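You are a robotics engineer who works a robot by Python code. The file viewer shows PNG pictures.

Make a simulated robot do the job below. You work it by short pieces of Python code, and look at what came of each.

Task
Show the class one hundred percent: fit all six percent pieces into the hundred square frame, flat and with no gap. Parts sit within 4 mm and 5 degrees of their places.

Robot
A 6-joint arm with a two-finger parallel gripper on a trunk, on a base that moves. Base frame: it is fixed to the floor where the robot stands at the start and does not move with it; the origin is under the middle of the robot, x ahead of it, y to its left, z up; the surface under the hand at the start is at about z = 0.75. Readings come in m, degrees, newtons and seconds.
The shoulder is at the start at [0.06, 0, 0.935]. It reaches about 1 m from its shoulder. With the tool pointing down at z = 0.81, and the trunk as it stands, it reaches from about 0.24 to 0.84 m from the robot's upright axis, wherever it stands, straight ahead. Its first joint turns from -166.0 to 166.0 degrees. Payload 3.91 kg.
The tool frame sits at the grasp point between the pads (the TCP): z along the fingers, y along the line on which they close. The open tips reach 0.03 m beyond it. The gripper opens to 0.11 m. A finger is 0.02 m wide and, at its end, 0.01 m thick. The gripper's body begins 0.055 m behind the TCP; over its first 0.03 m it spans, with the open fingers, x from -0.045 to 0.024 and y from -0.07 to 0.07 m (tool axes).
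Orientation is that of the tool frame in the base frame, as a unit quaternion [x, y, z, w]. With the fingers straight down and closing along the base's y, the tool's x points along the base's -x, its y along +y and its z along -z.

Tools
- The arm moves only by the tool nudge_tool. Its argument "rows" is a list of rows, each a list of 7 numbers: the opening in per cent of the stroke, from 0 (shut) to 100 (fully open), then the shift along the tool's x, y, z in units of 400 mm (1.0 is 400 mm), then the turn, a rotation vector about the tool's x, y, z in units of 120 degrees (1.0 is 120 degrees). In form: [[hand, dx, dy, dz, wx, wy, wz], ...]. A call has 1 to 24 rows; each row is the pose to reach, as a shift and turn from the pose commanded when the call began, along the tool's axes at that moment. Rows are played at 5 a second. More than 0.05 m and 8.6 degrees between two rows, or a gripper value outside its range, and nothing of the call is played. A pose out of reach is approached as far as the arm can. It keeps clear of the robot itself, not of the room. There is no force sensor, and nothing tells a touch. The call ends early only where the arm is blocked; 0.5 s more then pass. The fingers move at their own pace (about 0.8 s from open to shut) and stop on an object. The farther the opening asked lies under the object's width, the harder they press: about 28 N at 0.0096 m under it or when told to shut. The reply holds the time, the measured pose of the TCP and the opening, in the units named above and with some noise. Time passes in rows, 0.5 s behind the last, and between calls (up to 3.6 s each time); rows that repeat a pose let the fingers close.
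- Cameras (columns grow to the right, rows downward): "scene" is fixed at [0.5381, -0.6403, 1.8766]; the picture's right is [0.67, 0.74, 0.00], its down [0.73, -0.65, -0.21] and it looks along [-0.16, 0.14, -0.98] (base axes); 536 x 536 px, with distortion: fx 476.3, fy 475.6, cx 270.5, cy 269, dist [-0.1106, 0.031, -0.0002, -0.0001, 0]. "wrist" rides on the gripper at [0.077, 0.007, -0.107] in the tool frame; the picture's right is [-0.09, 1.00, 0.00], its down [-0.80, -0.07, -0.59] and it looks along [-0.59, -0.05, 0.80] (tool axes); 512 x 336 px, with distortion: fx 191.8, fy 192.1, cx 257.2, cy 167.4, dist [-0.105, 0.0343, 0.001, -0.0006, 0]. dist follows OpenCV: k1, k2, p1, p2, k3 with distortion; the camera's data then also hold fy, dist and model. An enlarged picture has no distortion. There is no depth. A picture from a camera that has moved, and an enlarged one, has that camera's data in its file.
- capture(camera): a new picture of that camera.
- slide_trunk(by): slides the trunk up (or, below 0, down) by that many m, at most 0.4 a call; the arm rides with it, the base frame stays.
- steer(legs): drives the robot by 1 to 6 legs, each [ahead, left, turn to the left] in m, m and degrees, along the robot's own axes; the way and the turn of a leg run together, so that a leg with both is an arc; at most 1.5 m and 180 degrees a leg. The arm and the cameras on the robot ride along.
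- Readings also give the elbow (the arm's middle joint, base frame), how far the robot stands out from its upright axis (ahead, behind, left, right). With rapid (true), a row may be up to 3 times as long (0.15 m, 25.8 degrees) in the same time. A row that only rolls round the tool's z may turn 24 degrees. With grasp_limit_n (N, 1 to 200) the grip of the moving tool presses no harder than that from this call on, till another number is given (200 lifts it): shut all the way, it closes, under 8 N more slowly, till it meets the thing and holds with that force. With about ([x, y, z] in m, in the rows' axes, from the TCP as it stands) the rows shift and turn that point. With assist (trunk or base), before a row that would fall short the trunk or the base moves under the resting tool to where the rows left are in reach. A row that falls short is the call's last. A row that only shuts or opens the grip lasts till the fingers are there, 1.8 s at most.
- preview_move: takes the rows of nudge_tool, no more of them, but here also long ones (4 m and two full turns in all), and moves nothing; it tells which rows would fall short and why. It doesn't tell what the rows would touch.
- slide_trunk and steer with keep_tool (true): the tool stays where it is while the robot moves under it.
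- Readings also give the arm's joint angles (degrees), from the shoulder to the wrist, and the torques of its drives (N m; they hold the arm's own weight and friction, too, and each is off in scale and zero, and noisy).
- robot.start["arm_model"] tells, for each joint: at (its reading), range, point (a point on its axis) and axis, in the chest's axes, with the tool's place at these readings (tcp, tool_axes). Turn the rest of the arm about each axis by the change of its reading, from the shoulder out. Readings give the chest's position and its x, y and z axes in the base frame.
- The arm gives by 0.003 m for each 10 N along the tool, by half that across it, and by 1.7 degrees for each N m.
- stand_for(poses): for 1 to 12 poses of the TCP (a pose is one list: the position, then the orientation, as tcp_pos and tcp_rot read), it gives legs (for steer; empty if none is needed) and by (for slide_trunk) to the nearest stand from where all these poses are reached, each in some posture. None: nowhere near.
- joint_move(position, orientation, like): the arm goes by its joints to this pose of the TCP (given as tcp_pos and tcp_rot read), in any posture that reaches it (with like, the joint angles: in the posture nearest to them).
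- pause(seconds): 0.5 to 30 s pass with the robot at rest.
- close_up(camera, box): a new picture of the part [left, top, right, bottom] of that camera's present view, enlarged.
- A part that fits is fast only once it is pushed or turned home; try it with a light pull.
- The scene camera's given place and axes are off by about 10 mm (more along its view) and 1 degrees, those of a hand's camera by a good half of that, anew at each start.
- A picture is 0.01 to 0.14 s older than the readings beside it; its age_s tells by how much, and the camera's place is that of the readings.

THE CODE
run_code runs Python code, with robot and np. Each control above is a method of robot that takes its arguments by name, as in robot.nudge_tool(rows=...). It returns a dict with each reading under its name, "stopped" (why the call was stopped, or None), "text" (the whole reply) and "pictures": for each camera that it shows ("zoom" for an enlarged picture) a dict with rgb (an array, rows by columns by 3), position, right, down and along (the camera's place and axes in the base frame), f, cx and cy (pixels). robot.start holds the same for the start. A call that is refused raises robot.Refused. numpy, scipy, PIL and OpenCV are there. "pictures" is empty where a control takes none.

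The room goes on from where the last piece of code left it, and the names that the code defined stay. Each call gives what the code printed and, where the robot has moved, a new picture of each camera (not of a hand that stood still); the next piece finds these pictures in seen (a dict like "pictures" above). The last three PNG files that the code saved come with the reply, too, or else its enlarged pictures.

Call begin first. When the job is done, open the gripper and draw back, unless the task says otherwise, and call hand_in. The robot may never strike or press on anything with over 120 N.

Request:
begin()

```text
The code runs in /workdir/runs/start0.
t: 0.0
tcp_pos: [0.3322, -0.3117, 1.0833]
tcp_rot: [0.0, 1.0, -0.001, 0.0]
grip_width: 0.1101
joint angles: [39.7, 13.7, 0.0, 80.6, 0.0, 85.7, -39.7]
joint torques: [0.35, -12.63, -0.82, -8.54, -1.01, 0.06, -0.08]
elbow: [0.0992, -0.0318, 1.3652]
trunk travel left (down, up): [-0.35, 0.19]
robot x, y, heading: [-0.0027, -0.0008, 0.1]
stands out: [0.422, 0.28, 0.28, 0.382]
chest position: [0.0006, -0.0006, 0.9352]
chest axes: [[1.0, 0.0, -0.0003], [0.0, 1.0, 0.0008], [0.0003, -0.0008, 1.0]]
at 0 s; pictures: scene, wrist
```

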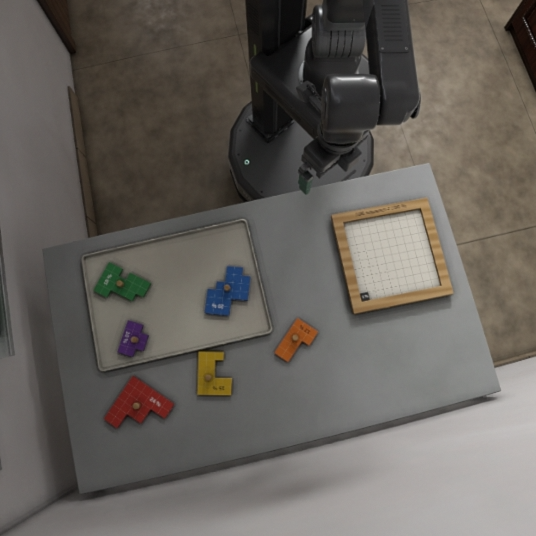

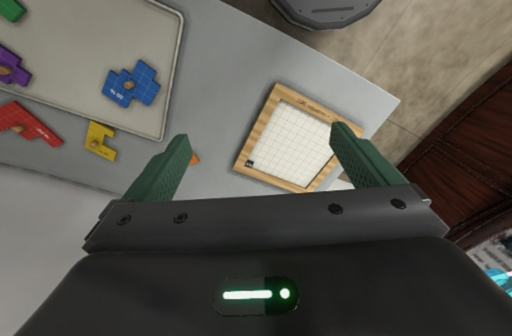

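```python
import json
s=robot.start
for k,v in s.items():
    if k!='pictures': print(k,v)
for k,v in s['pictures'].items():
    print(k,{a:b for a,b in v.items() if a!='rgb'})
from PIL import Image
def save(p,name,scale=1):
    im=Image.fromarray(np.asarray(p['rgb'] if isinstance(p,dict) else p).astype(np.uint8))
    if scale!=1: im=im.resize((int(im.width*scale),int(im.height*scale)),Image.LANCZOS)
    im.save(name)
z1=robot.close_up(camera='scene',box=[80,240,260,420+15])
z2=robot.close_up(camera='scene',box=[180,250,340,410])
z3=robot.close_up(camera='scene',box=[320,185,465,330])
print(z1['text'])
for z in (z1,z2,z3):
    for k,v in z['pictures'].items():
        print(k,v['rgb'].shape,{a:b for a,b in v.items() if a!='rgb'})
```

```text
stopped None
text t: 0.0
tcp_pos: [0.3322, -0.3117, 1.0833]
tcp_rot: [0.0, 1.0, -0.001, 0.0]
grip_width: 0.1101
joint angles: [39.7, 13.7, 0.0, 80.6, 0.0, 85.7, -39.7]
joint torques: [0.35, -12.63, -0.82, -8.54, -1.01, 0.06, -0.08]
elbow: [0.0992, -0.0318, 1.3652]
trunk travel left (down, up): [-0.35, 0.19]
robot x, y, heading: [-0.0027, -0.0008, 0.1]
stands out: [0.422, 0.28, 0.28, 0.382]
chest position: [0.0006, -0.0006, 0.9352]
chest axes: [[1.0, 0.0, -0.0003], [0.0, 1.0, 0.0008], [0.0003, -0.0008, 1.0]]
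t 0.0
tcp_pos [0.3322, -0.3117, 1.0833]
tcp_rot [0.0, 1.0, -0.001, 0.0]
grip_width 0.1101
joint angles [39.7, 13.7, 0.0, 80.6, 0.0, 85.7, -39.7]
joint torques [0.35, -12.63, -0.82, -8.54, -1.01, 0.06, -0.08]
elbow [0.0992, -0.0318, 1.3652]
trunk travel left (down, up) [-0.35, 0.19]
robot x, y, heading [-0.0027, -0.0008, 0.1]
stands out [0.422, 0.28, 0.28, 0.382]
chest position [0.0006, -0.0006, 0.9352]
chest axes [[1.0, 0.0, -0.0003], [0.0, 1.0, 0.0008], [0.0003, -0.0008, 1.0]]
arm_model {'at': [39.67, 13.68, 0.0, 80.58, 0.0, 85.74, -39.66], 'range': [[-164.0, 164.0], [-84.0, 118.0], [0.0, 0.0], [2.0, 152.0], [-164.0, 164.0], [-115.0, 115.0], [-172.0, 172.0]], 'point': [[0.0598, 0.0006, -0.1799], [0.0598, 0.0007, 0.0001], [0.0832, -0.0187, 0.1255], [0.1006, -0.0329, 0.4298], [0.1861, -0.1039, 0.3715], [0.3325, -0.3098, 0.3535], [0.3325, -0.3099, 0.2835]], 'axis': [[0.0003, -0.0008, -1.0], [0.6383, 0.7698, -0.0004], [0.0, 0.0, 0.0], [0.6383, 0.7698, -0.0004], [0.7677, -0.6366, -0.0736], [0.6383, 0.7698, -0.0005], [0.0002, -0.0008, -1.0]], 'slides': [False, False, False, False, False, False, False], 'tcp': [0.3326, -0.31, 0.1485], 'tool_axes': [[-1.0, 0.0001, -0.0002], [0.0001, 1.0, -0.0008], [0.0002, -0.0008, -1.0]]}
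scene {'position': array([ 0.5381, -0.6403,  1.8766]), 'right': array([0.6681, 0.7441, 0.    ]), 'down': array([ 0.7273, -0.6529, -0.2116]), 'along': array([-0.1574,  0.1413, -0.9774]), 'f': 476.3, 'cx': 270.5, 'cy': 269.0, 'fy': 475.6, 'dist': array([-1.106e-01,  3.100e-02, -2.000e-04, -1.000e-04,  0.000e+00]), 'model': 'radial', 'age_s': 0.051}
wrist {'position': array([ 0.2552, -0.3038,  1.1893]), 'right': array([ 0.0889,  0.996 , -0.0013]), 'down': array([ 0.8012, -0.0707,  0.5943]), 'along': array([ 0.5918, -0.0539, -0.8043]), 'f': 191.8, 'cx': 257.2, 'cy': 167.4, 'fy': 192.1, 'dist': array([-0.105 ,  0.0343,  0.001 , -0.0006,  0.    ]), 'model': 'radial', 'age_s': 0.048}
2.67 times; it has an f, cx and cy of its own
zoom (536, 536, 3) {'position': array([ 0.5381, -0.6403,  1.8766]), 'right': array([0.6681, 0.7441, 0.    ]), 'down': array([ 0.7273, -0.6529, -0.2116]), 'along': array([-0.1574,  0.1413, -0.9774]), 'f': 1269.9, 'cx': 543.7, 'cy': 78.8, 'age_s': 0.051}
zoom (536, 536, 3) {'position': array([ 0.5381, -0.6403,  1.8766]), 'right': array([0.6681, 0.7441, 0.    ]), 'down': array([ 0.7273, -0.6529, -0.2116]), 'along': array([-0.1574,  0.1413, -0.9774]), 'f': 1573.1, 'cx': 303.3, 'cy': 63.1, 'age_s': 0.051}
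zoom (536, 536, 3) {'position': array([ 0.5381, -0.6403,  1.8766]), 'right': array([0.6681, 0.7441, 0.    ]), 'down': array([ 0.7273, -0.6529, -0.2116]), 'along': array([-0.1574,  0.1413, -0.9774]), 'f': 1710.9, 'cx': -178.1, 'cy': 310.3, 'age_s': 0.051}
at 0 s; pictures: 002_zoom.png, 003_zoom.png, 004_zoom.png
```

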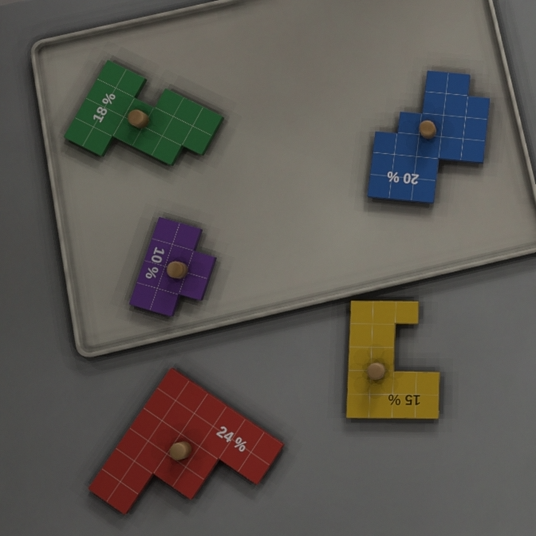

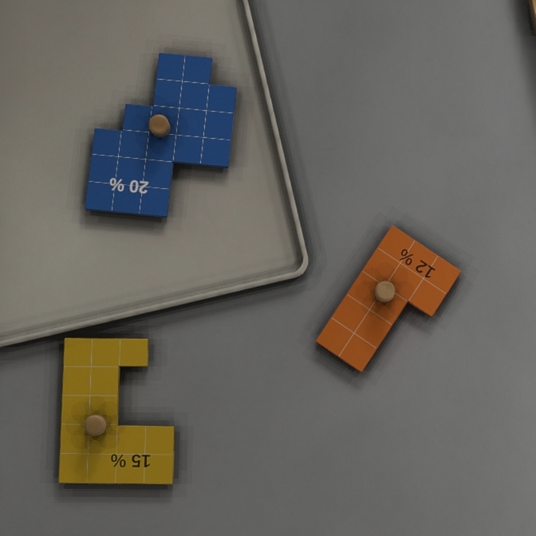

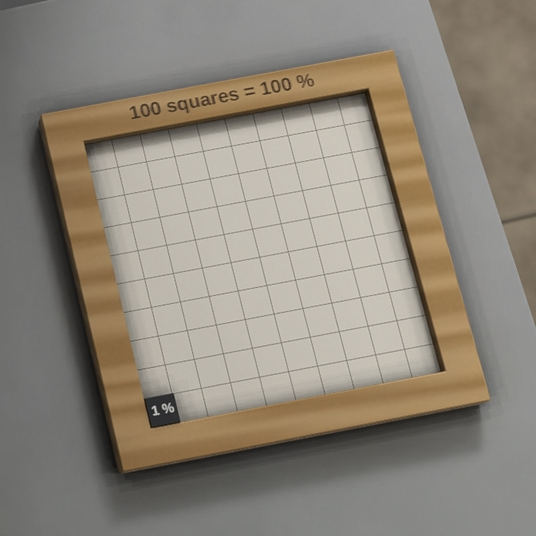

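```python
import cv2
from scipy.spatial.transform import Rotation as Rot
def camK(p):
    return p['f'], p.get('fy',p['f']), p['cx'], p['cy'], (np.array(p['dist']) if 'dist' in p and p['dist'] is not None else np.zeros(5))
def camR(p):
    R=np.array([p['right'],p['down'],p['along']],float)
    u,_,vt=np.linalg.svd(R); return u@vt
def proj(p,X):
    X=np.atleast_2d(X).astype(float)
    fx,fy,cx,cy,d=camK(p)
    c=(X-p['position'])@camR(p).T
    x=c[:,0]/c[:,2]; y=c[:,1]/c[:,2]
    r2=x*x+y*y; k=1+d[0]*r2+d[1]*r2*r2+d[4]*r2**3
    xd=x*k+2*d[2]*x*y+d[3]*(r2+2*x*x); yd=y*k+d[2]*(r2+2*y*y)+2*d[3]*x*y
    return np.stack([fx*xd+cx,fy*yd+cy],1)
def rays(p,uv):
    uv=np.atleast_2d(uv).astype(float)
    fx,fy,cx,cy,d=camK(p)
    K=np.array([[fx,0,cx],[0,fy,cy],[0,0,1.]])
    n=cv2.undistortPointsIter(uv.reshape(-1,1,2),K,d,None,None,(cv2.TERM_CRITERIA_COUNT|cv2.TERM_CRITERIA_EPS,100,1e-10)).reshape(-1,2)
    return np.c_[n,np.ones(len(n))]@camR(p)
def back(p,uv,z):
    r=rays(p,uv); t=(z-p['position'][2])/r[:,2]
    return p['position']+r*t[:,None]
def ortho(p,c,half,z,res=0.0005,ang=0):
    # picture: right = +u , up = +v ; u = dir ang
    n=int(2*half/res); g=(np.arange(n)-(n-1)/2)*res
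    U,V=np.meshgrid(g,-g); a=np.radians(ang)
    X=np.stack([c[0]+U*np.cos(a)-V*np.sin(a),c[1]+U*np.sin(a)+V*np.cos(a),np.full_like(U,z)],-1).reshape(-1,3)
    uv=proj(p,X).reshape(n,n,2).astype(np.float32)
    return cv2.remap(np.asarray(p['rgb']).astype(np.uint8),uv[...,0],uv[...,1],cv2.INTER_CUBIC)
S0=s['pictures']['scene']
cen={'green':(122,283),'purple':(134,339),'red':(138,403),'yellow':(213,374),'blue':(228,291),'orange':(297,340)}
Z0={}
ims=[]
for k,(u,v) in cen.items():
    z=robot.close_up(camera='scene',box=[u-45,v-45,u+45,v+45])['pictures']['zoom']
    Z0[k]=z
    c=back(S0,[(u,v)],0.76)[0]; print(k,c)
    ims.append(ortho(z,c,0.1,0.76,0.0004))
save(np.vstack([np.hstack(ims[:3]),np.hstack(ims[3:])]),'pieces.png')
save(ortho(S0,(0.42,-0.55),0.75,0.75,0.0014),'top.png')
print(back(S0,[(344,223),(420,209),(441,286),(361,303)],0.76))
print(back(S0,[(43,249),(429,163),(500,391),(79,492)],0.75))
```

```text
green [ 0.14499904 -0.76813457  0.76      ]
purple [ 0.26939053 -0.83021663  0.76      ]
red [ 0.38966672 -0.91619884  0.76      ]
yellow [ 0.45424915 -0.74310069  0.76      ]
blue [ 0.33063379 -0.58982647  0.76      ]
orange [ 0.52564368 -0.54613388  0.76      ]
[[ 0.39275811 -0.26691291  0.76      ]
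 [ 0.49350121 -0.09832428  0.76      ]
 [ 0.66458508 -0.20062634  0.76      ]
 [ 0.56323498 -0.37427122  0.76      ]]
[[-0.06221164 -0.8671752   0.75      ]
 [ 0.42161438  0.01606972  0.75      ]
 [ 0.93932376 -0.27103417  0.75      ]
 [ 0.45277517 -1.15071462  0.75      ]]
at 0 s; pictures: pieces.png, top.png
```

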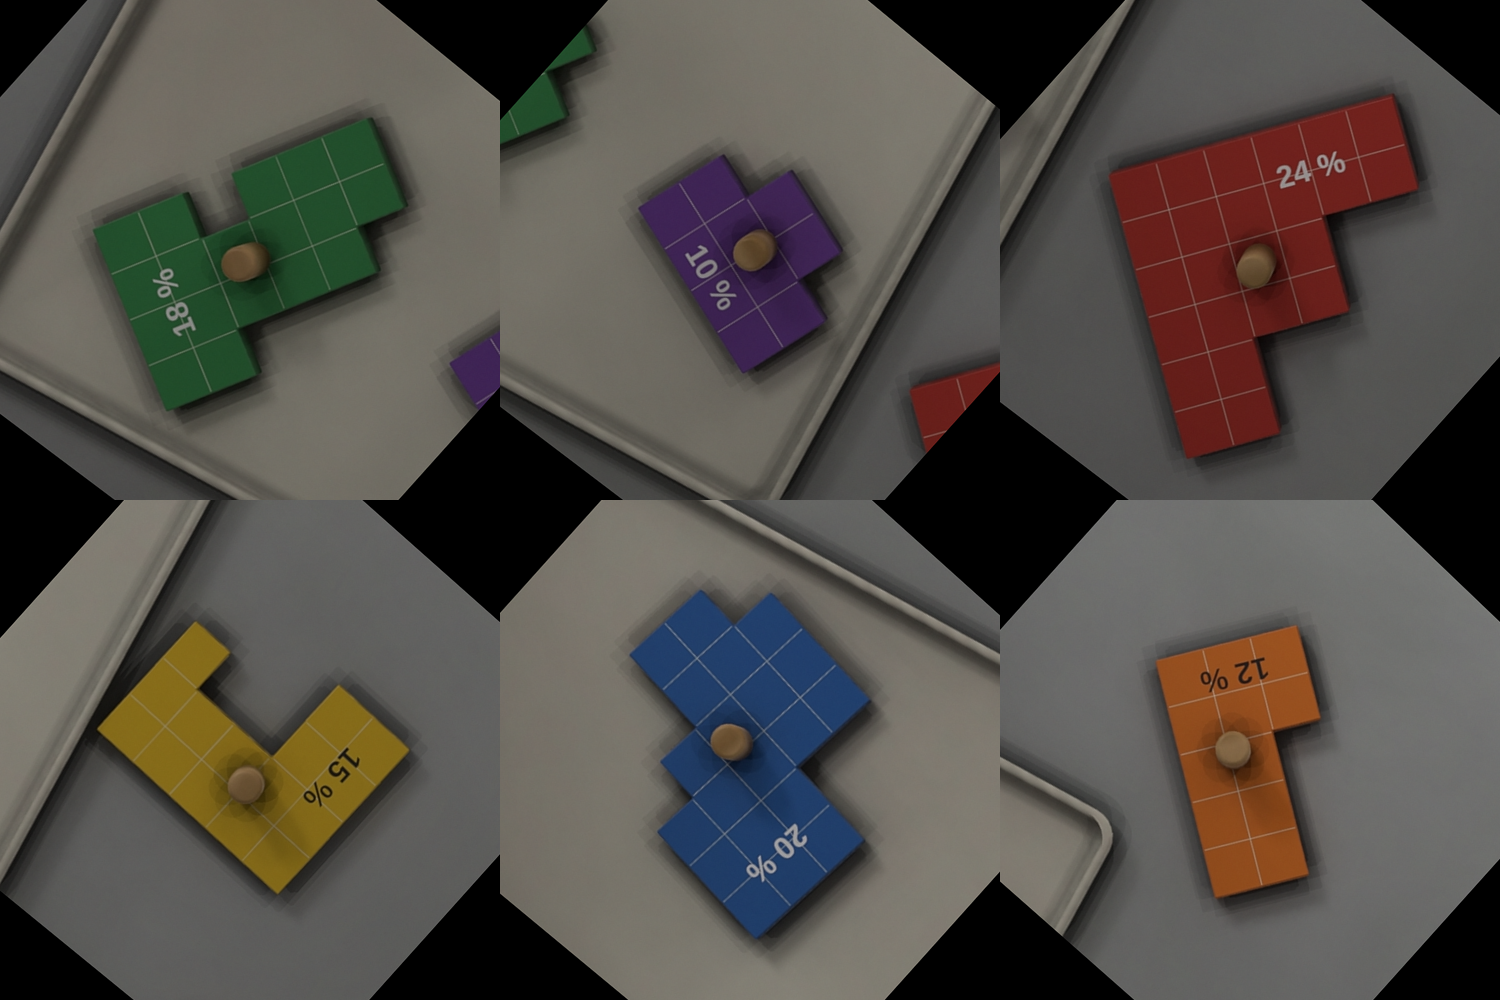

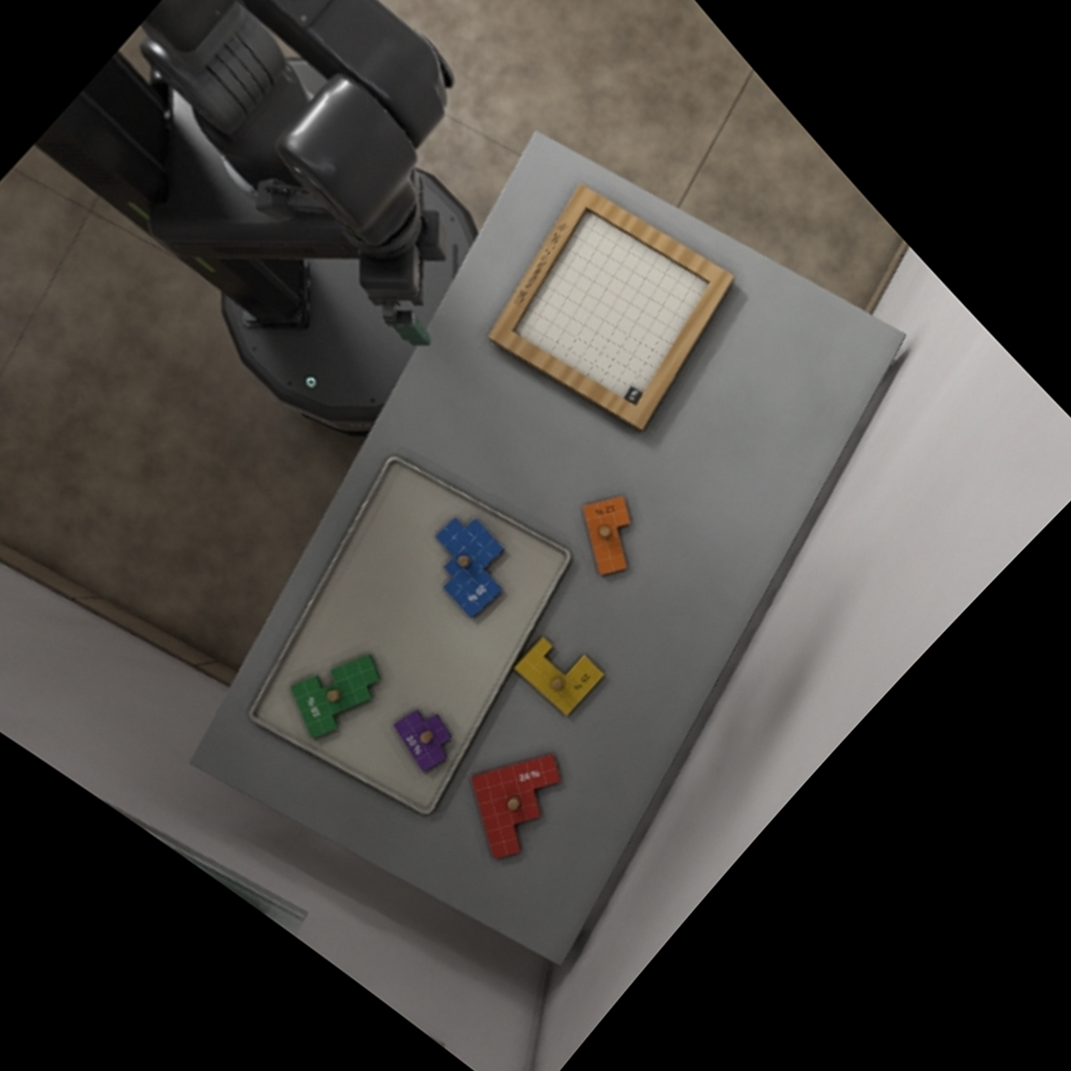

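```python
SH={'green':["XX.XXX","XXXXXX","XXXXX.","XX...."],
'purple':["XX.","XXX","XXX","XX."],
'red':["XXXXXX","XXXXXX","XXXX..","XXXX..","XX....","XX...."],
'yellow':["XXX.","XX..","XX..","XXXX","XXXX"],
'blue':["..XX.","..XXX",".XXXX","XXXXX","XXX..","XXX.."],
'orange':["XXX","XXX","XX.","XX.","XX."]}
# cells (i,j): i to right, j up
CELLS={k:[(i,len(v)-1-r) for r,row in enumerate(v) for i,c in enumerate(row) if c=='X'] for k,v in SH.items()}
def rotc(cs,n):
    for _ in range(n): cs=[(-j-1,i) for i,j in cs]
    return cs
PL={}
for k,cs in CELLS.items():
    PL[k]=[]
    for n in range(4):
        r=rotc(cs,n)
        for dx in range(-10,20):
            for dy in range(-10,20):
                c=frozenset((i+dx,j+dy) for i,j in r)
                if all(0<=i<10 and 0<=j<10 for i,j in c) and (0,0) not in c: PL[k].append((n,dx,dy,c))
sols=[]
def rec(occ,left,cur):
    if not left: sols.append(dict(cur)); return
    f=min((i,j) for i in range(10) for j in range(10) if (i,j) not in occ)
    for k in left:
        for pl in PL[k]:
            if f in pl[3] and not (pl[3]&occ):
                rec(occ|pl[3],[x for x in left if x!=k],cur+[(k,pl)])
rec(frozenset([(0,0)]),list(SH),[])
print(len(sols))
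for so in sols:
    print({k:v[:3] for k,v in so.items()})
    for j in range(9,-1,-1):
        print(' '.join(next((k[0].upper() for k,v in so.items() if (i,j) in v[3]),'#') for i in range(10)))
```

```text
1
{'blue': (2, 5, 6), 'red': (0, 0, 4), 'purple': (1, 7, 0), 'green': (3, 4, 8), 'yellow': (2, 10, 10), 'orange': (2, 10, 5)}
R R R R R R Y Y Y Y
R R R R R R Y Y Y Y
R R R R G G G G Y Y
R R R R G G G G Y Y
R R B B B G G Y Y Y
R R B B B G G G O O
B B B B B G G G O O
B B B B P P G G O O
B B B P P P P O O O
# B B P P P P O O O
at 0 s; pictures: none, as the robot has not moved
```

```python
SOL={k:v[:3] for k,v in sols[0].items()}
N=np.array([0.877,-0.480]);T=np.array([0.480,0.877])
for nm,uv,z in [('wallfloor',(80,95),0),('wallfloor',(96,232),0),('wall',(75,52),0),('cab',(510,28),0),('backwall',(495,365),0)]:
    P=back(S0,[uv],z)[0]; print(nm,P,P[:2]@N,P[:2]@T)
def Rdown(yaw):
    # yaw=0: tool x along -X, y along +Y
    return Rot.from_euler('z',yaw,degrees=True)*Rot.from_quat([0,1,0,0])
q=list(Rdown(-29).as_quat())
poses=[[0.39,-0.916,0.78]+q,[0.145,-0.768,0.78]+q,[0.62,-0.2,0.78]+q,[0.5,-0.13,0.78]+q,[0.39,-0.916,0.88]+q,[0.62,-0.2,0.88]+q]
print(robot.stand_for(poses=poses)['text'])
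z=robot.close_up(camera='scene',box=[200,0,440,240])
z=robot.close_up(camera='wrist',box=[220,70,380,200])
```

```text
wallfloor [-9.42063217e-01 -4.71610348e-01 -2.22044605e-16] -0.5998164742506037 -0.8657926195746912
wallfloor [-0.36709988 -0.80425806  0.        ] 0.06409727502679818 -0.8815422592537796
wall [-1.14924068e+00 -3.54633685e-01  2.22044605e-16] -0.8376599084116352 -0.8626492683730561
cab [0.12180094 1.28258933 0.        ] -0.5088234495017521 1.183295295247652
backwall [1.12222638 0.03346608 0.        ] 0.9681288163524822 0.5680184185939252
legs: [[-0.15, -0.375, 0.0]]
by: 0.1
at 0 s; pictures: scene, wrist, 012_zoom.png, 013_zoom.png
```

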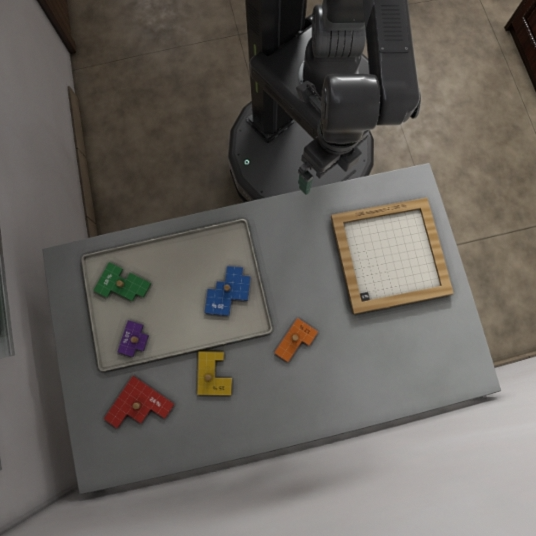

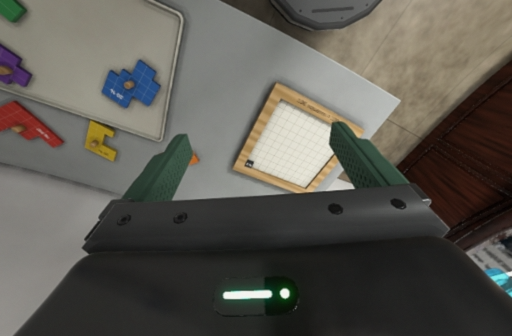

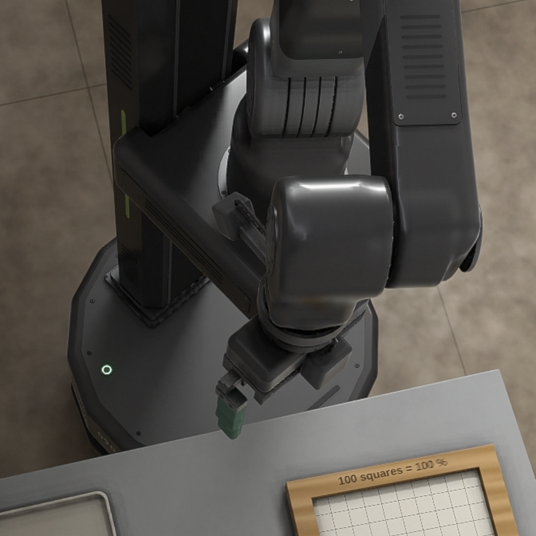

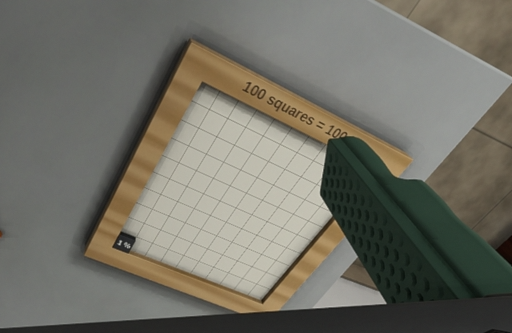

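```python
class St: pass
G=St()
G.p=np.array(s['tcp_pos']); G.R=Rot.from_quat(s['tcp_rot']); G.hand=100; G.last=s
def sync(r):
    G.p=np.array(r['tcp_pos']); G.R=Rot.from_quat(r['tcp_rot']); G.last=r
def mkrows(way,step=0.035,astep=7.5,rollstep=20):
    # way: list of (pos,Rot,hand,hold)
    rows=[];p0,R0=G.p,G.R;pc,Rc=p0,R0
    for (p,R,h,hold) in way:
        p=np.array(p,float)
        rv=(Rc.inv()*R).as_rotvec(); ang=np.degrees(np.linalg.norm(rv)); d=np.linalg.norm(p-pc)
        n=max(1,int(np.ceil(d/step-1e-9)),int(np.ceil(ang/astep-1e-9)))
        for i in range(1,n+1):
            rows.append((pc+(p-pc)*i/n,Rc*Rot.from_rotvec(rv*i/n),h))
        rows+= [(p,R,h)]*hold
        pc,Rc=p,R
    return rows
def torow(p,R,h):
    return [float(h)]+[float(x) for x in G.R.inv().apply(p-G.p)/0.4]+[float(x) for x in np.degrees((G.R.inv()*R).as_rotvec())/120]
def play(rows,**kw):
    r=None
    while rows:
        n=min(len(rows),22); ch,rows=rows[:n],rows[n:]
        r=robot.nudge_tool(rows=[torow(*x) for x in ch],**kw)
        G.last=r
        if r['stopped']:
            print('STOPPED',r['text']); sync(r); G.hand=ch[-1][2]; return r
        G.p,G.R,G.hand=ch[-1]
    return r
def go(p=None,yaw=None,hand=None,R=None,step=0.035,astep=7.5,hold=1,**kw):
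    p=G.p if p is None else np.array(p,float)
    if R is None: R=G.R if yaw is None else Rdown(yaw)
    h=G.hand if hand is None else hand
    return play(mkrows([(p,R,h,hold)],step,astep),**kw)
def yawof(R):
    y=R.apply([0,1,0]); return np.degrees(np.arctan2(-y[0],y[1]))
def rep(r=None):
    r=r or G.last
    R=Rot.from_quat(r['tcp_rot'])
    print('t',r['t'],'tcp',r['tcp_pos'],'err mm',np.round((np.array(r['tcp_pos'])-G.p)*1000,1),'yaw %.2f'%yawof(R),'roterr',np.round(np.degrees((R*G.R.inv()).as_rotvec()),2),'grip',r['grip_width'],'J',r['joint angles'])
r=go([0.45,-0.05,1.08],0); print(r['text']); print(r.keys(), r['pictures'].keys())
r=robot.steer(legs=[[-0.12,-0.325,0],[0,0,-25]]); print(r['text']); sync(r)
```

```text
t: 2.5
tcp_pos: [0.4503, -0.049, 1.0803]
tcp_rot: [0.0, 1.0, -0.001, -0.001]
grip_width: 0.1101
joint angles: [-2.4, 10.9, 0.0, 84.0, 0.0, 85.1, 2.4]
joint torques: [0.5, -10.91, -0.57, -8.61, -0.88, 0.07, -0.11]
elbow: [0.0939, 0.0018, 1.365]
joints allow a turn about the tool's z of: [170.0, -170.0]
trunk travel left (down, up): [-0.35, 0.19]
robot x, y, heading: [-0.0027, -0.0008, 0.1]
stands out: [0.495, 0.28, 0.28, 0.28]
chest position: [0.0011, 0.0006, 0.9345]
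chest axes: [[1.0, 0.0, -0.0005], [0.0, 1.0, 0.0001], [0.0005, -0.0001, 1.0]]
dict_keys(['stopped', 'text', 't', 'tcp_pos', 'tcp_rot', 'grip_width', 'joint angles', 'joint torques', 'elbow', "joints allow a turn about the tool's z of", 'trunk travel left (down, up)', 'robot x, y, heading', 'stands out', 'chest position', 'chest axes', 'pictures']) dict_keys([])
t: 5.9
tcp_pos: [0.2642, -0.5619, 1.0804]
tcp_rot: [0.218, 0.976, 0.001, 0.0]
grip_width: 0.1101
joint angles: [-2.3, 11.0, 0.0, 84.0, 0.1, 85.0, 2.3]
joint torques: [-0.38, -11.62, -0.57, -8.19, -0.96, 0.02, -0.06]
elbow: [-0.037, -0.3624, 1.3649]
trunk travel left (down, up): [-0.35, 0.19]
robot x, y, heading: [-0.1187, -0.3262, -25.0]
stands out: [0.495, 0.28, 0.28, 0.28]
chest position: [-0.1212, -0.325, 0.935]
chest axes: [[0.9054, -0.4245, -0.0004], [0.4245, 0.9054, 0.0002], [0.0003, -0.0004, 1.0]]
at 6 s; pictures: scene, wrist
```

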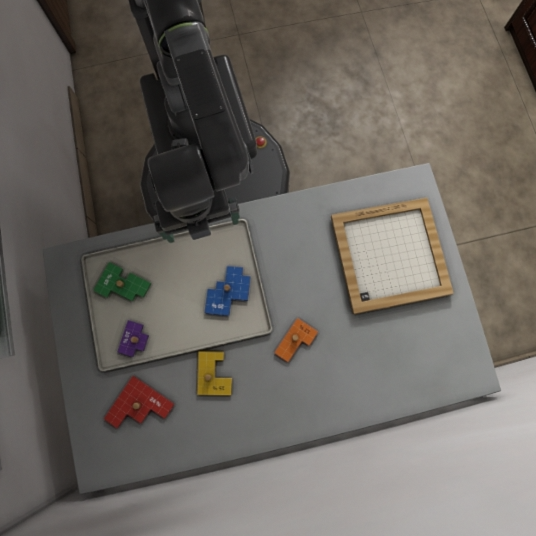

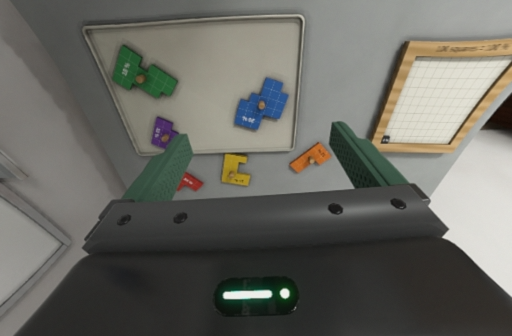

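```python
print(robot.stand_for(poses=poses)['text'])
print(robot.preview_move(rows=[torow(np.array([0.39,-0.916,0.78]),Rdown(-29),100),torow(np.array([0.39,-0.916,0.88]),Rdown(-29),100),torow(np.array([0.62,-0.2,0.78]),Rdown(-29),100),torow(np.array([0.62,-0.2,0.88]),Rdown(-29),100)])['text'])
r=go([0.528,-0.235,0.95],-30); rep()
r=go([0.528,-0.235,0.87],-30,hold=2); rep()
c=robot.capture(camera='wrist'); print(c['text']); print({a:b for a,b in c['pictures']['wrist'].items() if a!='rgb'})
z=robot.close_up(camera='wrist',box=[130,20,400,200]); print(z['text'], z.keys()); print({a:b for a,b in z['pictures']['zoom'].items() if a!='rgb'})
```

```text
legs: []
by: 0.1
every row is in reach
t 9.7 tcp [0.5289, -0.2319, 0.9497] err mm [ 0.9  3.1 -0.3] yaw -29.91 roterr [0.   0.   0.09] grip 0.1101 J [-42.5, 43.6, 0.0, 58.6, 0.1, 77.7, 47.3]
t 10.8 tcp [0.5273, -0.2323, 0.8696] err mm [-0.7  2.7 -0.4] yaw -29.91 roterr [0.   0.   0.09] grip 0.1101 J [-42.5, 48.1, 0.0, 64.3, 0.1, 67.5, 47.2]
taken
{'position': array([ 0.4637, -0.1881,  0.9756]), 'right': array([0.5726, 0.8198, 0.0034]), 'down': array([ 0.6578, -0.4619,  0.595 ]), 'along': array([ 0.4893, -0.3385, -0.8037]), 'f': 191.8, 'cx': 257.2, 'cy': 167.4, 'fy': 192.1, 'dist': array([-0.105 ,  0.0343,  0.001 , -0.0006,  0.    ]), 'model': 'radial', 'age_s': 0.047}
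1.71 times; it has an f, cx and cy of its own dict_keys(['stopped', 'text', '1.71 times; it has an f, cx and cy of its own', 'pictures'])
{'position': array([ 0.4637, -0.1881,  0.9756]), 'right': array([0.5726, 0.8198, 0.0034]), 'down': array([ 0.6578, -0.4619,  0.595 ]), 'along': array([ 0.4893, -0.3385, -0.8037]), 'f': 327.6, 'cx': 240.5, 'cy': 274.2, 'age_s': 0.047}
at 11 s; pictures: scene, wrist, 023_zoom.png
```

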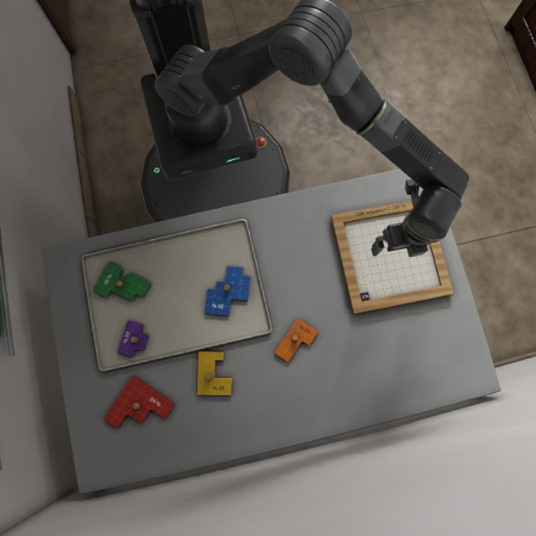

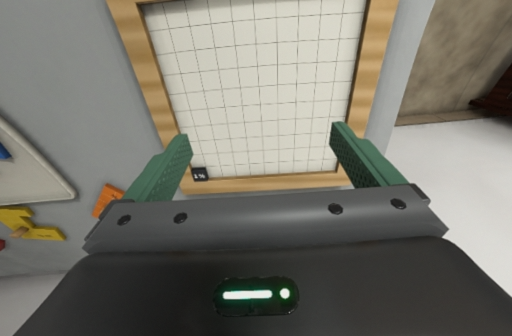

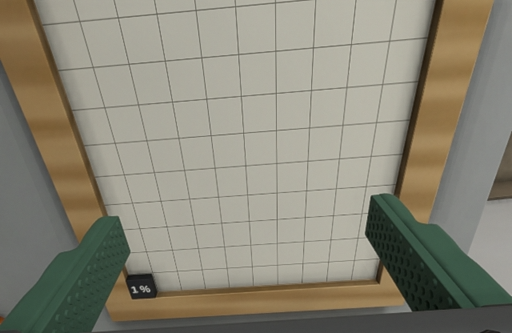

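```python
P=[];Q=[]
for i in range(8):
    r=robot.pause(seconds=0.5); P.append(r['tcp_pos']);Q.append(r['tcp_rot'])
    c=robot.capture(camera='wrist')['pictures']['wrist']
    print(r['t'],r['tcp_pos'],r['tcp_rot'],r['chest position'],r['robot x, y, heading'],c['position'],c['right'],c['along'])
print(np.mean(P,0),np.std(P,0))
```

```text
11.3 [0.5275, -0.2322, 0.8697] [0.258, 0.966, 0.0, 0.0] [-0.12, -0.3266, 0.9353] [-0.1187, -0.3262, -25.0] [ 0.4639 -0.188   0.9757] [0.5726 0.8198 0.0036] [ 0.4896 -0.3384 -0.8036]
11.8 [0.5276, -0.2322, 0.8699] [0.258, 0.966, 0.0, 0.0] [-0.12, -0.3266, 0.9353] [-0.1187, -0.3262, -25.0] [ 0.4639 -0.188   0.9758] [0.5726 0.8198 0.0038] [ 0.4897 -0.3384 -0.8036]
12.3 [0.5276, -0.2322, 0.8698] [0.258, 0.966, 0.0, 0.0] [-0.12, -0.3266, 0.9353] [-0.1187, -0.3262, -25.0] [ 0.4639 -0.188   0.9758] [0.5726 0.8198 0.0037] [ 0.4897 -0.3384 -0.8036]
12.8 [0.5276, -0.2322, 0.8698] [0.258, 0.966, 0.0, 0.0] [-0.12, -0.3266, 0.9353] [-0.1187, -0.3262, -25.0] [ 0.4639 -0.188   0.9758] [0.5726 0.8198 0.0037] [ 0.4897 -0.3384 -0.8036]
13.4 [0.5276, -0.2322, 0.8698] [0.258, 0.966, 0.0, 0.0] [-0.12, -0.3266, 0.9353] [-0.1187, -0.3262, -25.0] [ 0.4639 -0.188   0.9758] [0.5726 0.8198 0.0037] [ 0.4897 -0.3384 -0.8036]
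13.9 [0.5276, -0.2322, 0.8698] [0.258, 0.966, 0.0, 0.0] [-0.12, -0.3266, 0.9353] [-0.1187, -0.3262, -25.0] [ 0.4639 -0.188   0.9758] [0.5726 0.8198 0.0037] [ 0.4897 -0.3384 -0.8036]
14.4 [0.5276, -0.2322, 0.8698] [0.258, 0.966, 0.0, 0.0] [-0.12, -0.3266, 0.9353] [-0.1187, -0.3262, -25.0] [ 0.4639 -0.188   0.9758] [0.5726 0.8198 0.0037] [ 0.4897 -0.3384 -0.8036]
14.9 [0.5276, -0.2322, 0.8698] [0.258, 0.966, 0.0, 0.0] [-0.12, -0.3266, 0.9353] [-0.1187, -0.3262, -25.0] [ 0.4639 -0.188   0.9758] [0.5726 0.8198 0.0037] [ 0.4897 -0.3384 -0.8036]
[ 0.5275875 -0.2322     0.8698   ] [3.30718914e-05 0.00000000e+00 5.00000000e-05]
at 15 s; pictures: scene, wrist
```

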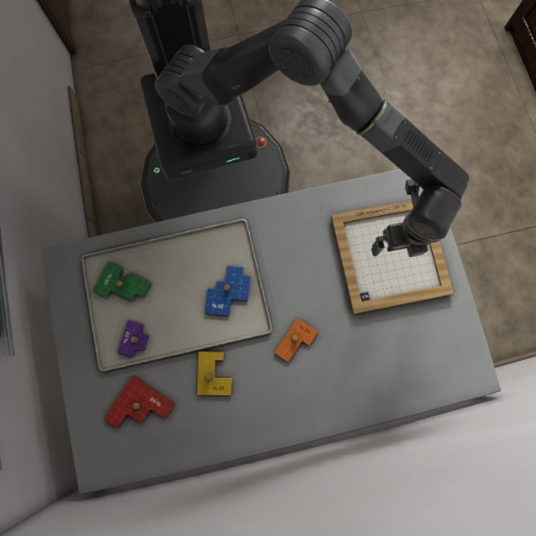

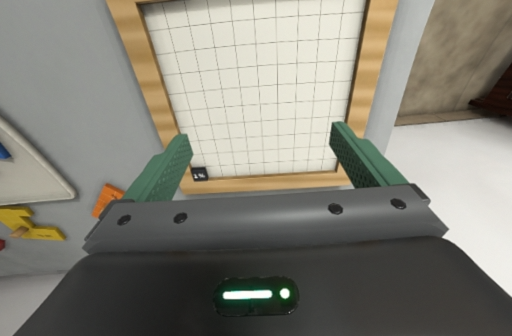

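```python
import pickle
def zoom(cam,box): return robot.close_up(camera=cam,box=[float(b) for b in box])['pictures']['zoom']
def snap(boxes=((150,5,260,100),)):
    r=robot.pause(seconds=0.5)
    full=robot.capture(camera='wrist')['pictures']['wrist']
    zs=[zoom('wrist',b) for b in boxes]
    return dict(full=full,zs=zs,p=G.p.copy(),R=G.R,r=r)
B4=((110,0,270,105),(250,0,410,105),(110,100,270,205),(250,100,410,205))
CAL=[]
CAL.append(snap(B4))
for p,y in [((0.528,-0.235,0.83),-30),((0.50,-0.27,0.85),-30),((0.55,-0.2,0.90),-30),((0.528,-0.235,0.86),15),((0.528,-0.235,0.85),60),((0.528,-0.235,0.85),-75),((0.528,-0.235,0.86),-120)]:
    go(p,y,hold=2); CAL.append(snap(B4)); rep(CAL[-1]['r'])
ims=[ortho(c['full'],(0.528,-0.235),0.14,0.755,0.0007,58.7) for c in CAL]
save(np.vstack([np.hstack(ims[:4]),np.hstack(ims[4:])]),'cal.png')
```

```text
t 17.0 tcp [0.5263, -0.234, 0.8296] err mm [-1.7  1.  -0.4] yaw -29.91 roterr [0.   0.   0.09] grip 0.1101 J [-42.4, 51.0, 0.0, 66.1, 0.1, 62.8, 47.2]
t 18.4 tcp [0.5008, -0.2693, 0.8508] err mm [0.8 0.7 0.8] yaw -29.91 roterr [0.   0.   0.09] grip 0.1101 J [-39.9, 45.9, 0.0, 72.2, 0.1, 61.7, 44.6]
t 20.0 tcp [0.55, -0.2017, 0.9] err mm [ 0.  -1.7  0. ] yaw -29.91 roterr [0.   0.   0.09] grip 0.1101 J [-44.6, 49.6, 0.0, 56.1, 0.1, 74.2, 49.3]
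t 22.2 tcp [0.5281, -0.2335, 0.8603] err mm [0.1 1.5 0.3] yaw 14.93 roterr [-0.04  0.34 -0.07] grip 0.1101 J [-42.4, 49.0, 0.0, 64.3, 0.1, 66.9, 2.4]
t 24.4 tcp [0.5271, -0.2344, 0.8504] err mm [-0.9  0.6  0.4] yaw 59.75 roterr [-0.11  0.2  -0.25] grip 0.1101 J [-42.5, 49.6, 0.0, 64.9, 0.0, 65.6, -42.5]
t 29.0 tcp [0.5289, -0.2344, 0.8505] err mm [0.9 0.6 0.5] yaw -74.89 roterr [-0.02  0.16  0.11] grip 0.1101 J [-42.4, 49.5, 0.0, 65.1, 0.0, 65.3, 92.2]
t 31.3 tcp [0.5271, -0.2335, 0.8606] err mm [-0.9  1.5  0.6] yaw -119.90 roterr [-0.26 -0.02  0.1 ] grip 0.1101 J [-42.5, 48.9, 0.0, 64.7, -0.2, 66.3, 137.3]
at 31 s; pictures: scene, wrist, cal.png
```

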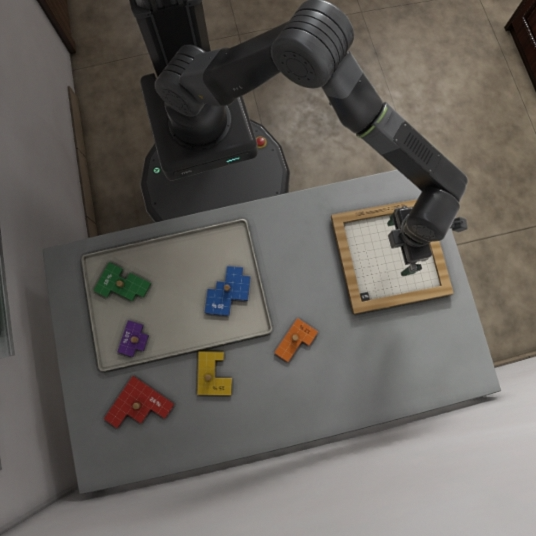

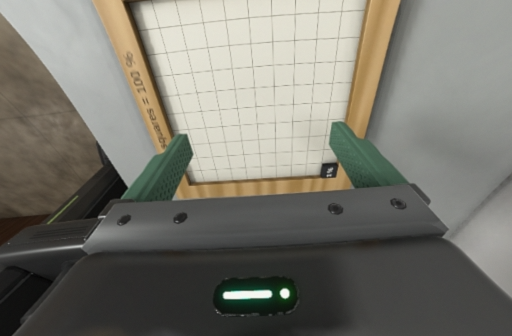

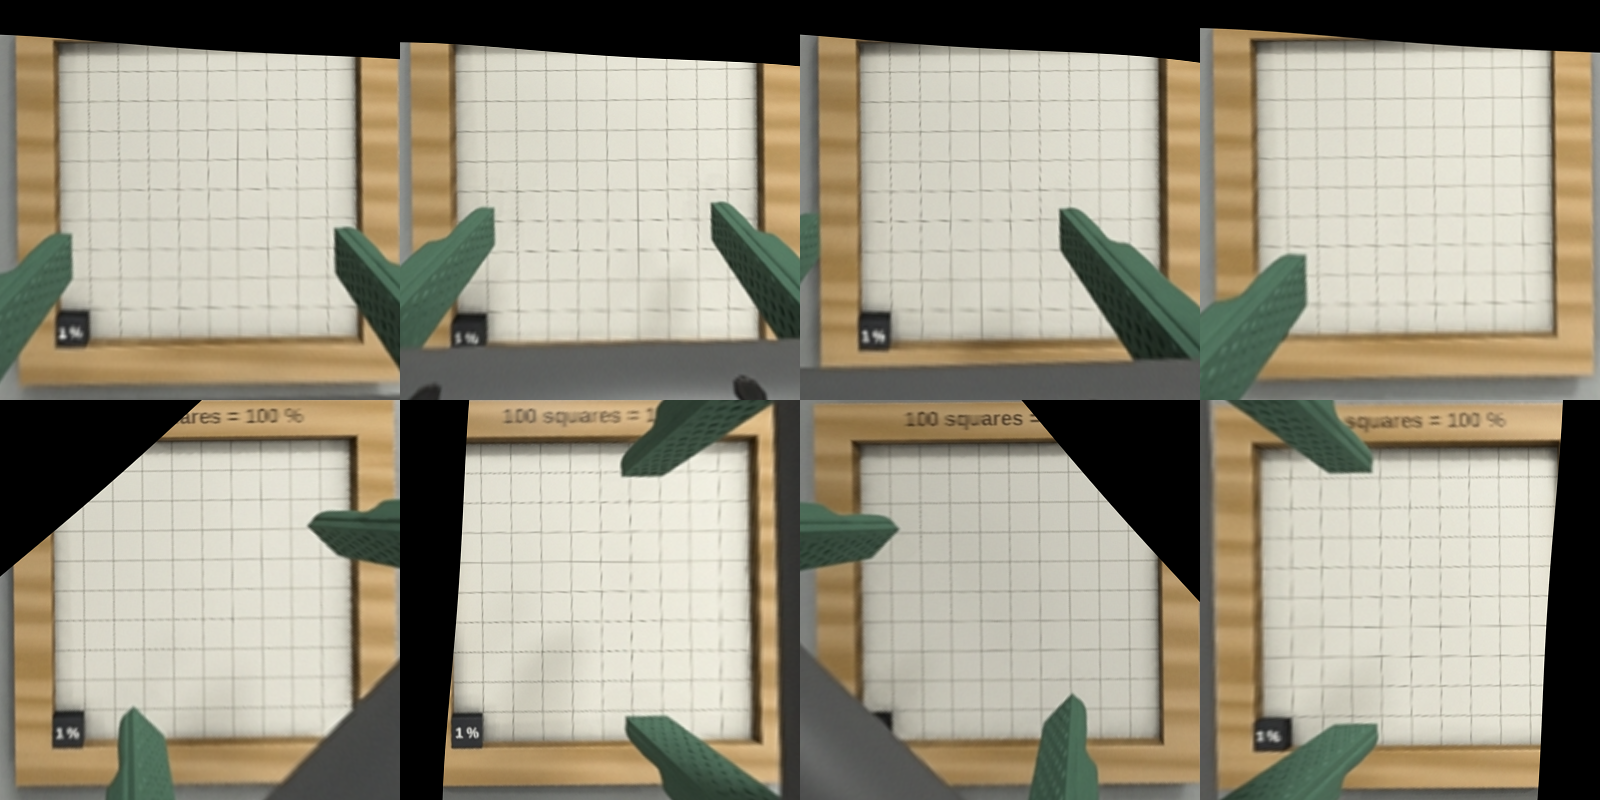

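```python
from scipy.optimize import least_squares
from scipy import ndimage as ndi
# camera pose: (Rcw: rows right,down,along ; C) in some world frame
def norm_of(pose,X):
    c=(np.asarray(X)-pose[1])@pose[0].T
    return c[...,:2]/c[...,2:3]
def pix_of(p,n):
    fx,fy,cx,cy,d=camK(p); x=n[...,0];y=n[...,1]
    r2=x*x+y*y; k=1+d[0]*r2+d[1]*r2*r2
    xd=x*k+2*d[2]*x*y+d[3]*(r2+2*x*x); yd=y*k+d[2]*(r2+2*y*y)+2*d[3]*x*y
    return np.stack([fx*xd+cx,fy*yd+cy],-1)
OFF=0.0
def samp(pics,n):
    # n: (a,b,2) normalised coords; later pictures override earlier ones
    out=np.zeros(n.shape[:-1]+(3,),np.float32); ok=np.zeros(n.shape[:-1],bool)
    for p in pics:
        uv=(pix_of(p,n)+OFF).astype(np.float32); im=np.asarray(p['rgb']).astype(np.float32); h,w=im.shape[:2]
        m=(uv[...,0]>1)&(uv[...,0]<w-2)&(uv[...,1]>1)&(uv[...,1]<h-2)&(np.abs(n).max(-1)<2)
        v=cv2.remap(im,uv[...,0],uv[...,1],cv2.INTER_LINEAR)
        out[m]=v[m]; ok|=m
    return out,ok
def unproj(pose,n,z):
    r=np.concatenate([n,np.ones(n.shape[:-1]+(1,))],-1)@pose[0]
    t=(z-pose[1][2])/r[...,2]
    return pose[1]+r*t[...,None]
def orth(pics,pose,c,half,z,res,ang=0):
    n=int(round(2*half/res)); g=(np.arange(n)-(n-1)/2)*res
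    U,V=np.meshgrid(g,-g); a=np.radians(ang)
    X=np.stack([c[0]+U*np.cos(a)-V*np.sin(a),c[1]+U*np.sin(a)+V*np.cos(a),np.full_like(U,z)],-1)
    return np.clip(samp(pics,norm_of(pose,X))[0],0,255).astype(np.uint8)
def nompose(p): return (camR(p),np.array(p['position'],float))
def Rz(a): return Rot.from_euler('z',a,degrees=True).as_matrix()
def toF(pose,Rf,tf,scale=1): # frame axes Rf (columns), origin tf
    return (pose[0]@Rf, Rf.T@(pose[1]-tf)*scale)
def perturb(pose,x):
    return (pose[0]@Rot.from_rotvec(x[:3]).as_matrix(), pose[1]+x[3:6])
PITCH=0.02
def gridpts(pics,pose,W=0.004,free=None,thr=6):
    # frame coords: centre origin, grid plane z=0
    obs=[]
    off=np.arange(-W,W+1e-9,0.0001); al=np.linspace(-0.002,0.002,9)
    for ax in (0,1):
        for k in range(-4,5):
            ss=np.array([(j+f)*PITCH for j in range(-5,5) for f in (0.28,0.5,0.72)])
            X=np.zeros((len(ss),len(al),len(off),3))
            X[...,ax]=k*PITCH+off[None,None,:]; X[...,1-ax]=ss[:,None,None]+al[None,:,None]
            n=norm_of(pose,X).reshape(len(ss)*len(al),len(off),2)
            v,ok=samp(pics,n); v=v.reshape(len(ss),len(al),len(off),3).mean(1); ok=ok.reshape(len(ss),-1).all(1)
            for a in range(len(ss)):
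                if not ok[a]: continue
                med=np.median(v[a],0)
                if med.min()<90 or med[2]/med[0]<0.8 or med[1]/med[0]>1.1: continue
                g=v[a].mean(-1)
                if g.min()<0.45*med.mean(): continue
                rid=ndi.gaussian_filter1d(g,3,order=2,mode='nearest')
                i=rid.argmax()
                if i<6 or i>len(off)-7: continue
                if min(g[max(0,i-12)],g[min(len(g)-1,i+12)])-g[i]<thr: continue
                d=0.5*(rid[i-1]-rid[i+1])/(rid[i-1]-2*rid[i]+rid[i+1])
                Y=np.zeros(3);Y[ax]=k*PITCH+off[i]+d*0.0001;Y[1-ax]=ss[a]
                obs.append([ax,k*PITCH,*norm_of(pose,Y)])
    return np.array(obs).reshape(-1,4)
def gridres(pose,obs):
    Y=unproj(pose,obs[:,2:4],0.0)
    return (np.where(obs[:,0]==0,Y[:,0],Y[:,1])-obs[:,1])*1000
def fitgrid(pics,pose,Ws=(0.007,0.004,0.002)):
    for W in Ws:
        obs=gridpts(pics,pose,W)
        o=least_squares(lambda x:gridres(perturb(pose,x),obs),np.zeros(6),loss='cauchy',f_scale=0.3 if W<0.005 else 1,x_scale=[1,1,1,.2,.2,.2])
        pose=perturb(pose,o.x)
    return pose,obs,gridres(pose,obs)
tf=np.array([0.528,-0.235,0.755])+Rz(58.7)@np.array([0.005,0.006,0])
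for c in CAL:
    po=toF(nompose(c['full']),Rz(58.7),tf,0.02/0.0208)
    c['pose'],c['obs'],res=fitgrid(c['zs'],po)
    print(len(res),'mad %.3f'%np.median(np.abs(res)),np.round(c['pose'][1],4),np.round(c['full']['position'],4))
ims=[orth([c['full']]+c['zs'],c['pose'],(0,0),0.14,0,0.0007) for c in CAL]
save(np.vstack([np.hstack(ims[:4]),np.hstack(ims[4:])]),'cal.png')
```

```text
520 mad 0.013 [0.0014 0.0697 0.2124] [ 0.4639 -0.188   0.9758]
488 mad 0.010 [0.001  0.0696 0.1727] [ 0.4633 -0.1884  0.9372]
475 mad 0.011 [-0.0427  0.0751  0.1927] [ 0.4365 -0.2234  0.9567]
519 mad 0.013 [0.0391 0.0671 0.2429] [ 0.4843 -0.1569  1.0053]
498 mad 0.010 [-0.0491  0.0507  0.2027] [ 0.4516 -0.2456  0.966 ]
511 mad 0.010 [-0.0729  0.0018  0.1932] [ 0.4824 -0.2945  0.9568]
486 mad 0.009 [0.0499 0.0455 0.1927] [ 0.5134 -0.1576  0.9554]
515 mad 0.012 [ 0.069  -0.0056  0.2023] [ 0.5722 -0.1696  0.9659]
at 31 s; pictures: cal.png
```

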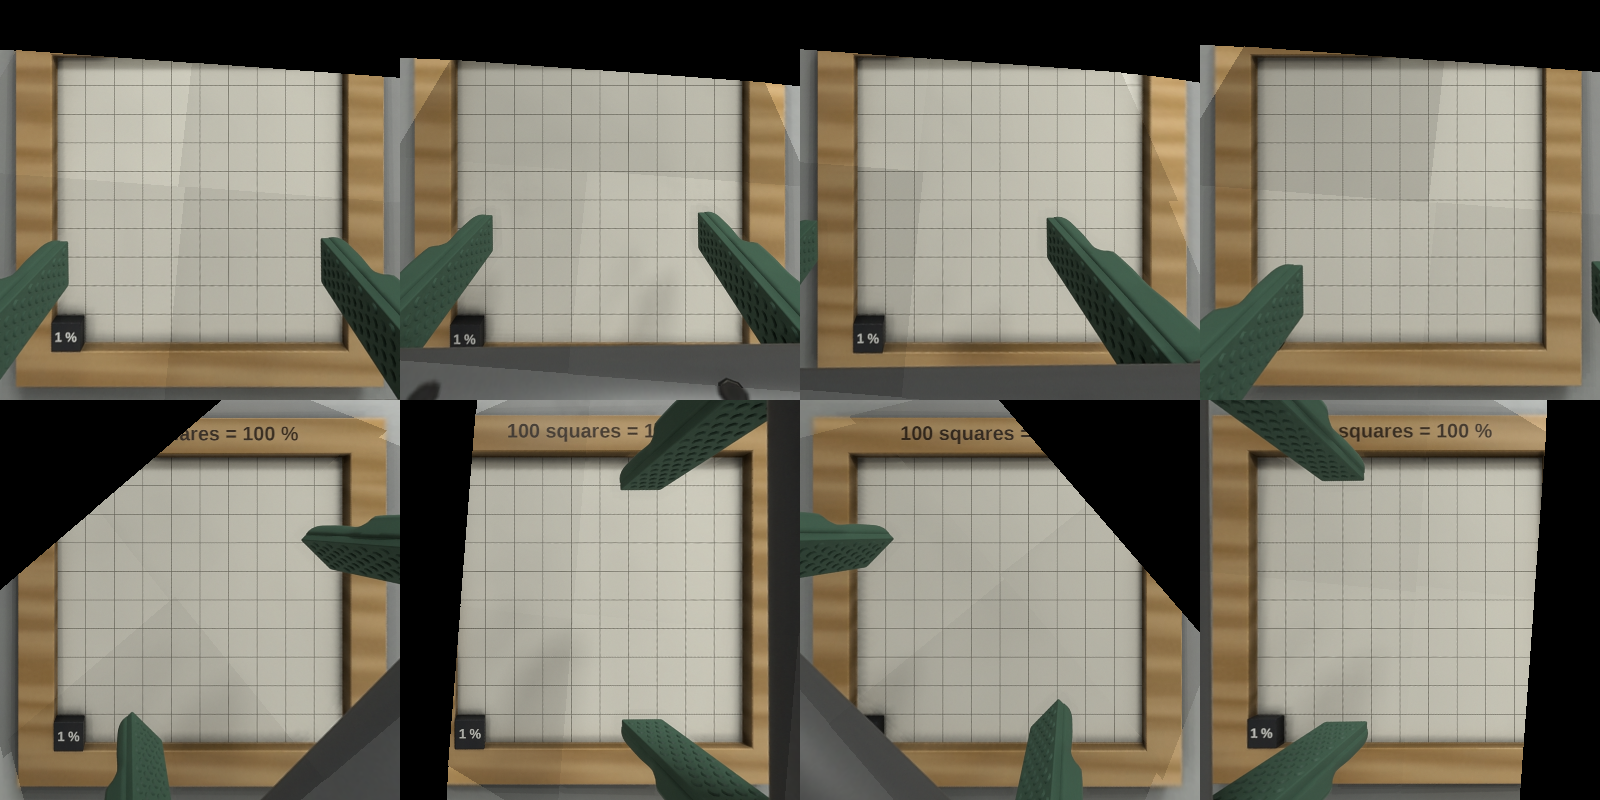

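```python
c=CAL[0]
Rt=Rot.from_quat(c['r']['tcp_rot']).as_matrix()
Rct0=camR(c['full'])@Rt ; tct0=Rt.T@(c['full']['position']-np.array(c['r']['tcp_pos']))
print(Rct0,tct0)
def toolR(c): # tool rotation as read, from the camera axes (more digits)
    return camR(c['full']).T@Rct0
def he_res(x,mode,data):
    Rct=Rct0@Rot.from_rotvec(x[:3]).as_matrix(); tct=x[3:6]
    Rf=Rz(58.7)@Rot.from_rotvec(x[6:9]).as_matrix(); t=x[9:12]
    out=[]
    for c in data:
        Rt=c['R'].as_matrix() if mode[1]=='c' else toolR(c)
        pt=c['p'] if mode[0]=='c' else np.array(c['r']['tcp_pos'])
        po=toF((Rct@Rt.T,pt+Rt@tct),Rf,t)
        out+=list((po[1]-c['pose'][1])*1000)+list(np.degrees(Rot.from_matrix(po[0].T@c['pose'][0]).as_rotvec())*3)
    out+=[(x[5]+0.107)*1000*0.1]
    return np.array(out)
HE={}
for mode in ('cc','cr','rr'):
    o=least_squares(he_res,np.r_[0,0,0,tct0,0,0,0,0.53,-0.23,0.763],args=(mode,CAL))
    HE[mode]=o.x
    print(mode,np.round(np.degrees(o.x[:3]),2),np.round(o.x[3:6],4),np.round(np.degrees(o.x[6:9]),2),np.round(o.x[9:],4))
    print(np.round(o.fun[:-1].reshape(-1,6)/[1,1,1,3,3,3],2))
```

```text
[[-0.08762444  0.99614663 -0.00372153]
 [-0.80026383 -0.07261768 -0.5952348 ]
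 [-0.59321139 -0.04917891  0.8035432 ]] [ 0.0772553   0.00655355 -0.106     ]
cc [ 0.03 -0.03  0.63] [ 0.0707  0.0035 -0.107 ] [-0.   -0.09  1.18] [ 0.5278 -0.2317  0.7643]
[[-0.49 -0.71  0.29  0.06  0.05 -0.08]
 [-0.1  -0.63  0.01  0.07  0.04 -0.08]
 [-0.7   0.51  0.04  0.08  0.04 -0.08]
 [ 3.23  0.32 -0.21  0.06  0.06 -0.08]
 [-1.02 -0.14  0.04 -0.15 -0.18  0.2 ]
 [-0.25 -0.29 -0.35  0.01 -0.06  0.24]
 [-0.01  0.42 -0.1  -0.11 -0.12 -0.05]
 [-0.65  0.51  0.28  0.01 -0.03 -0.07]]
cr [0.1  0.1  0.45] [ 0.071   0.0035 -0.1072] [-0.03  0.01  1.01] [ 0.5277 -0.2319  0.7646]
[[-0.89 -0.57  0.18 -0.03 -0.12  0.  ]
 [-0.17 -0.52 -0.07 -0.    0.02 -0.  ]
 [-0.86  0.55 -0.16 -0.02 -0.05 -0.07]
 [ 2.93  0.35 -0.1   0.08  0.    0.04]
 [-0.64 -0.36  0.28 -0.03 -0.03  0.08]
 [-0.16  0.04 -0.31 -0.08 -0.03 -0.01]
 [ 0.16  0.15 -0.02  0.09 -0.03  0.07]
 [-0.38  0.36  0.19  0.02  0.04 -0.11]]
rr [0.11 0.09 0.13] [ 0.0711  0.0038 -0.1066] [-0.02 -0.01  0.69] [ 0.5273 -0.231   0.7643]
[[ 0.67  0.56 -0.27 -0.03 -0.11  0.  ]
 [-0.82  0.81 -0.72 -0.    0.03 -0.  ]
 [-0.53 -0.67  0.4  -0.03 -0.04 -0.07]
 [ 0.85 -0.92 -0.36  0.08  0.01  0.04]
 [ 0.01 -0.41  0.34 -0.03 -0.02  0.08]
 [-0.76  0.3  -0.13 -0.07 -0.01 -0.01]
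 [ 0.59 -0.93  0.22  0.07 -0.03  0.07]
 [-0.01  1.25  0.53  0.01  0.05 -0.11]]
at 31 s; pictures: none, as the robot has not moved
```

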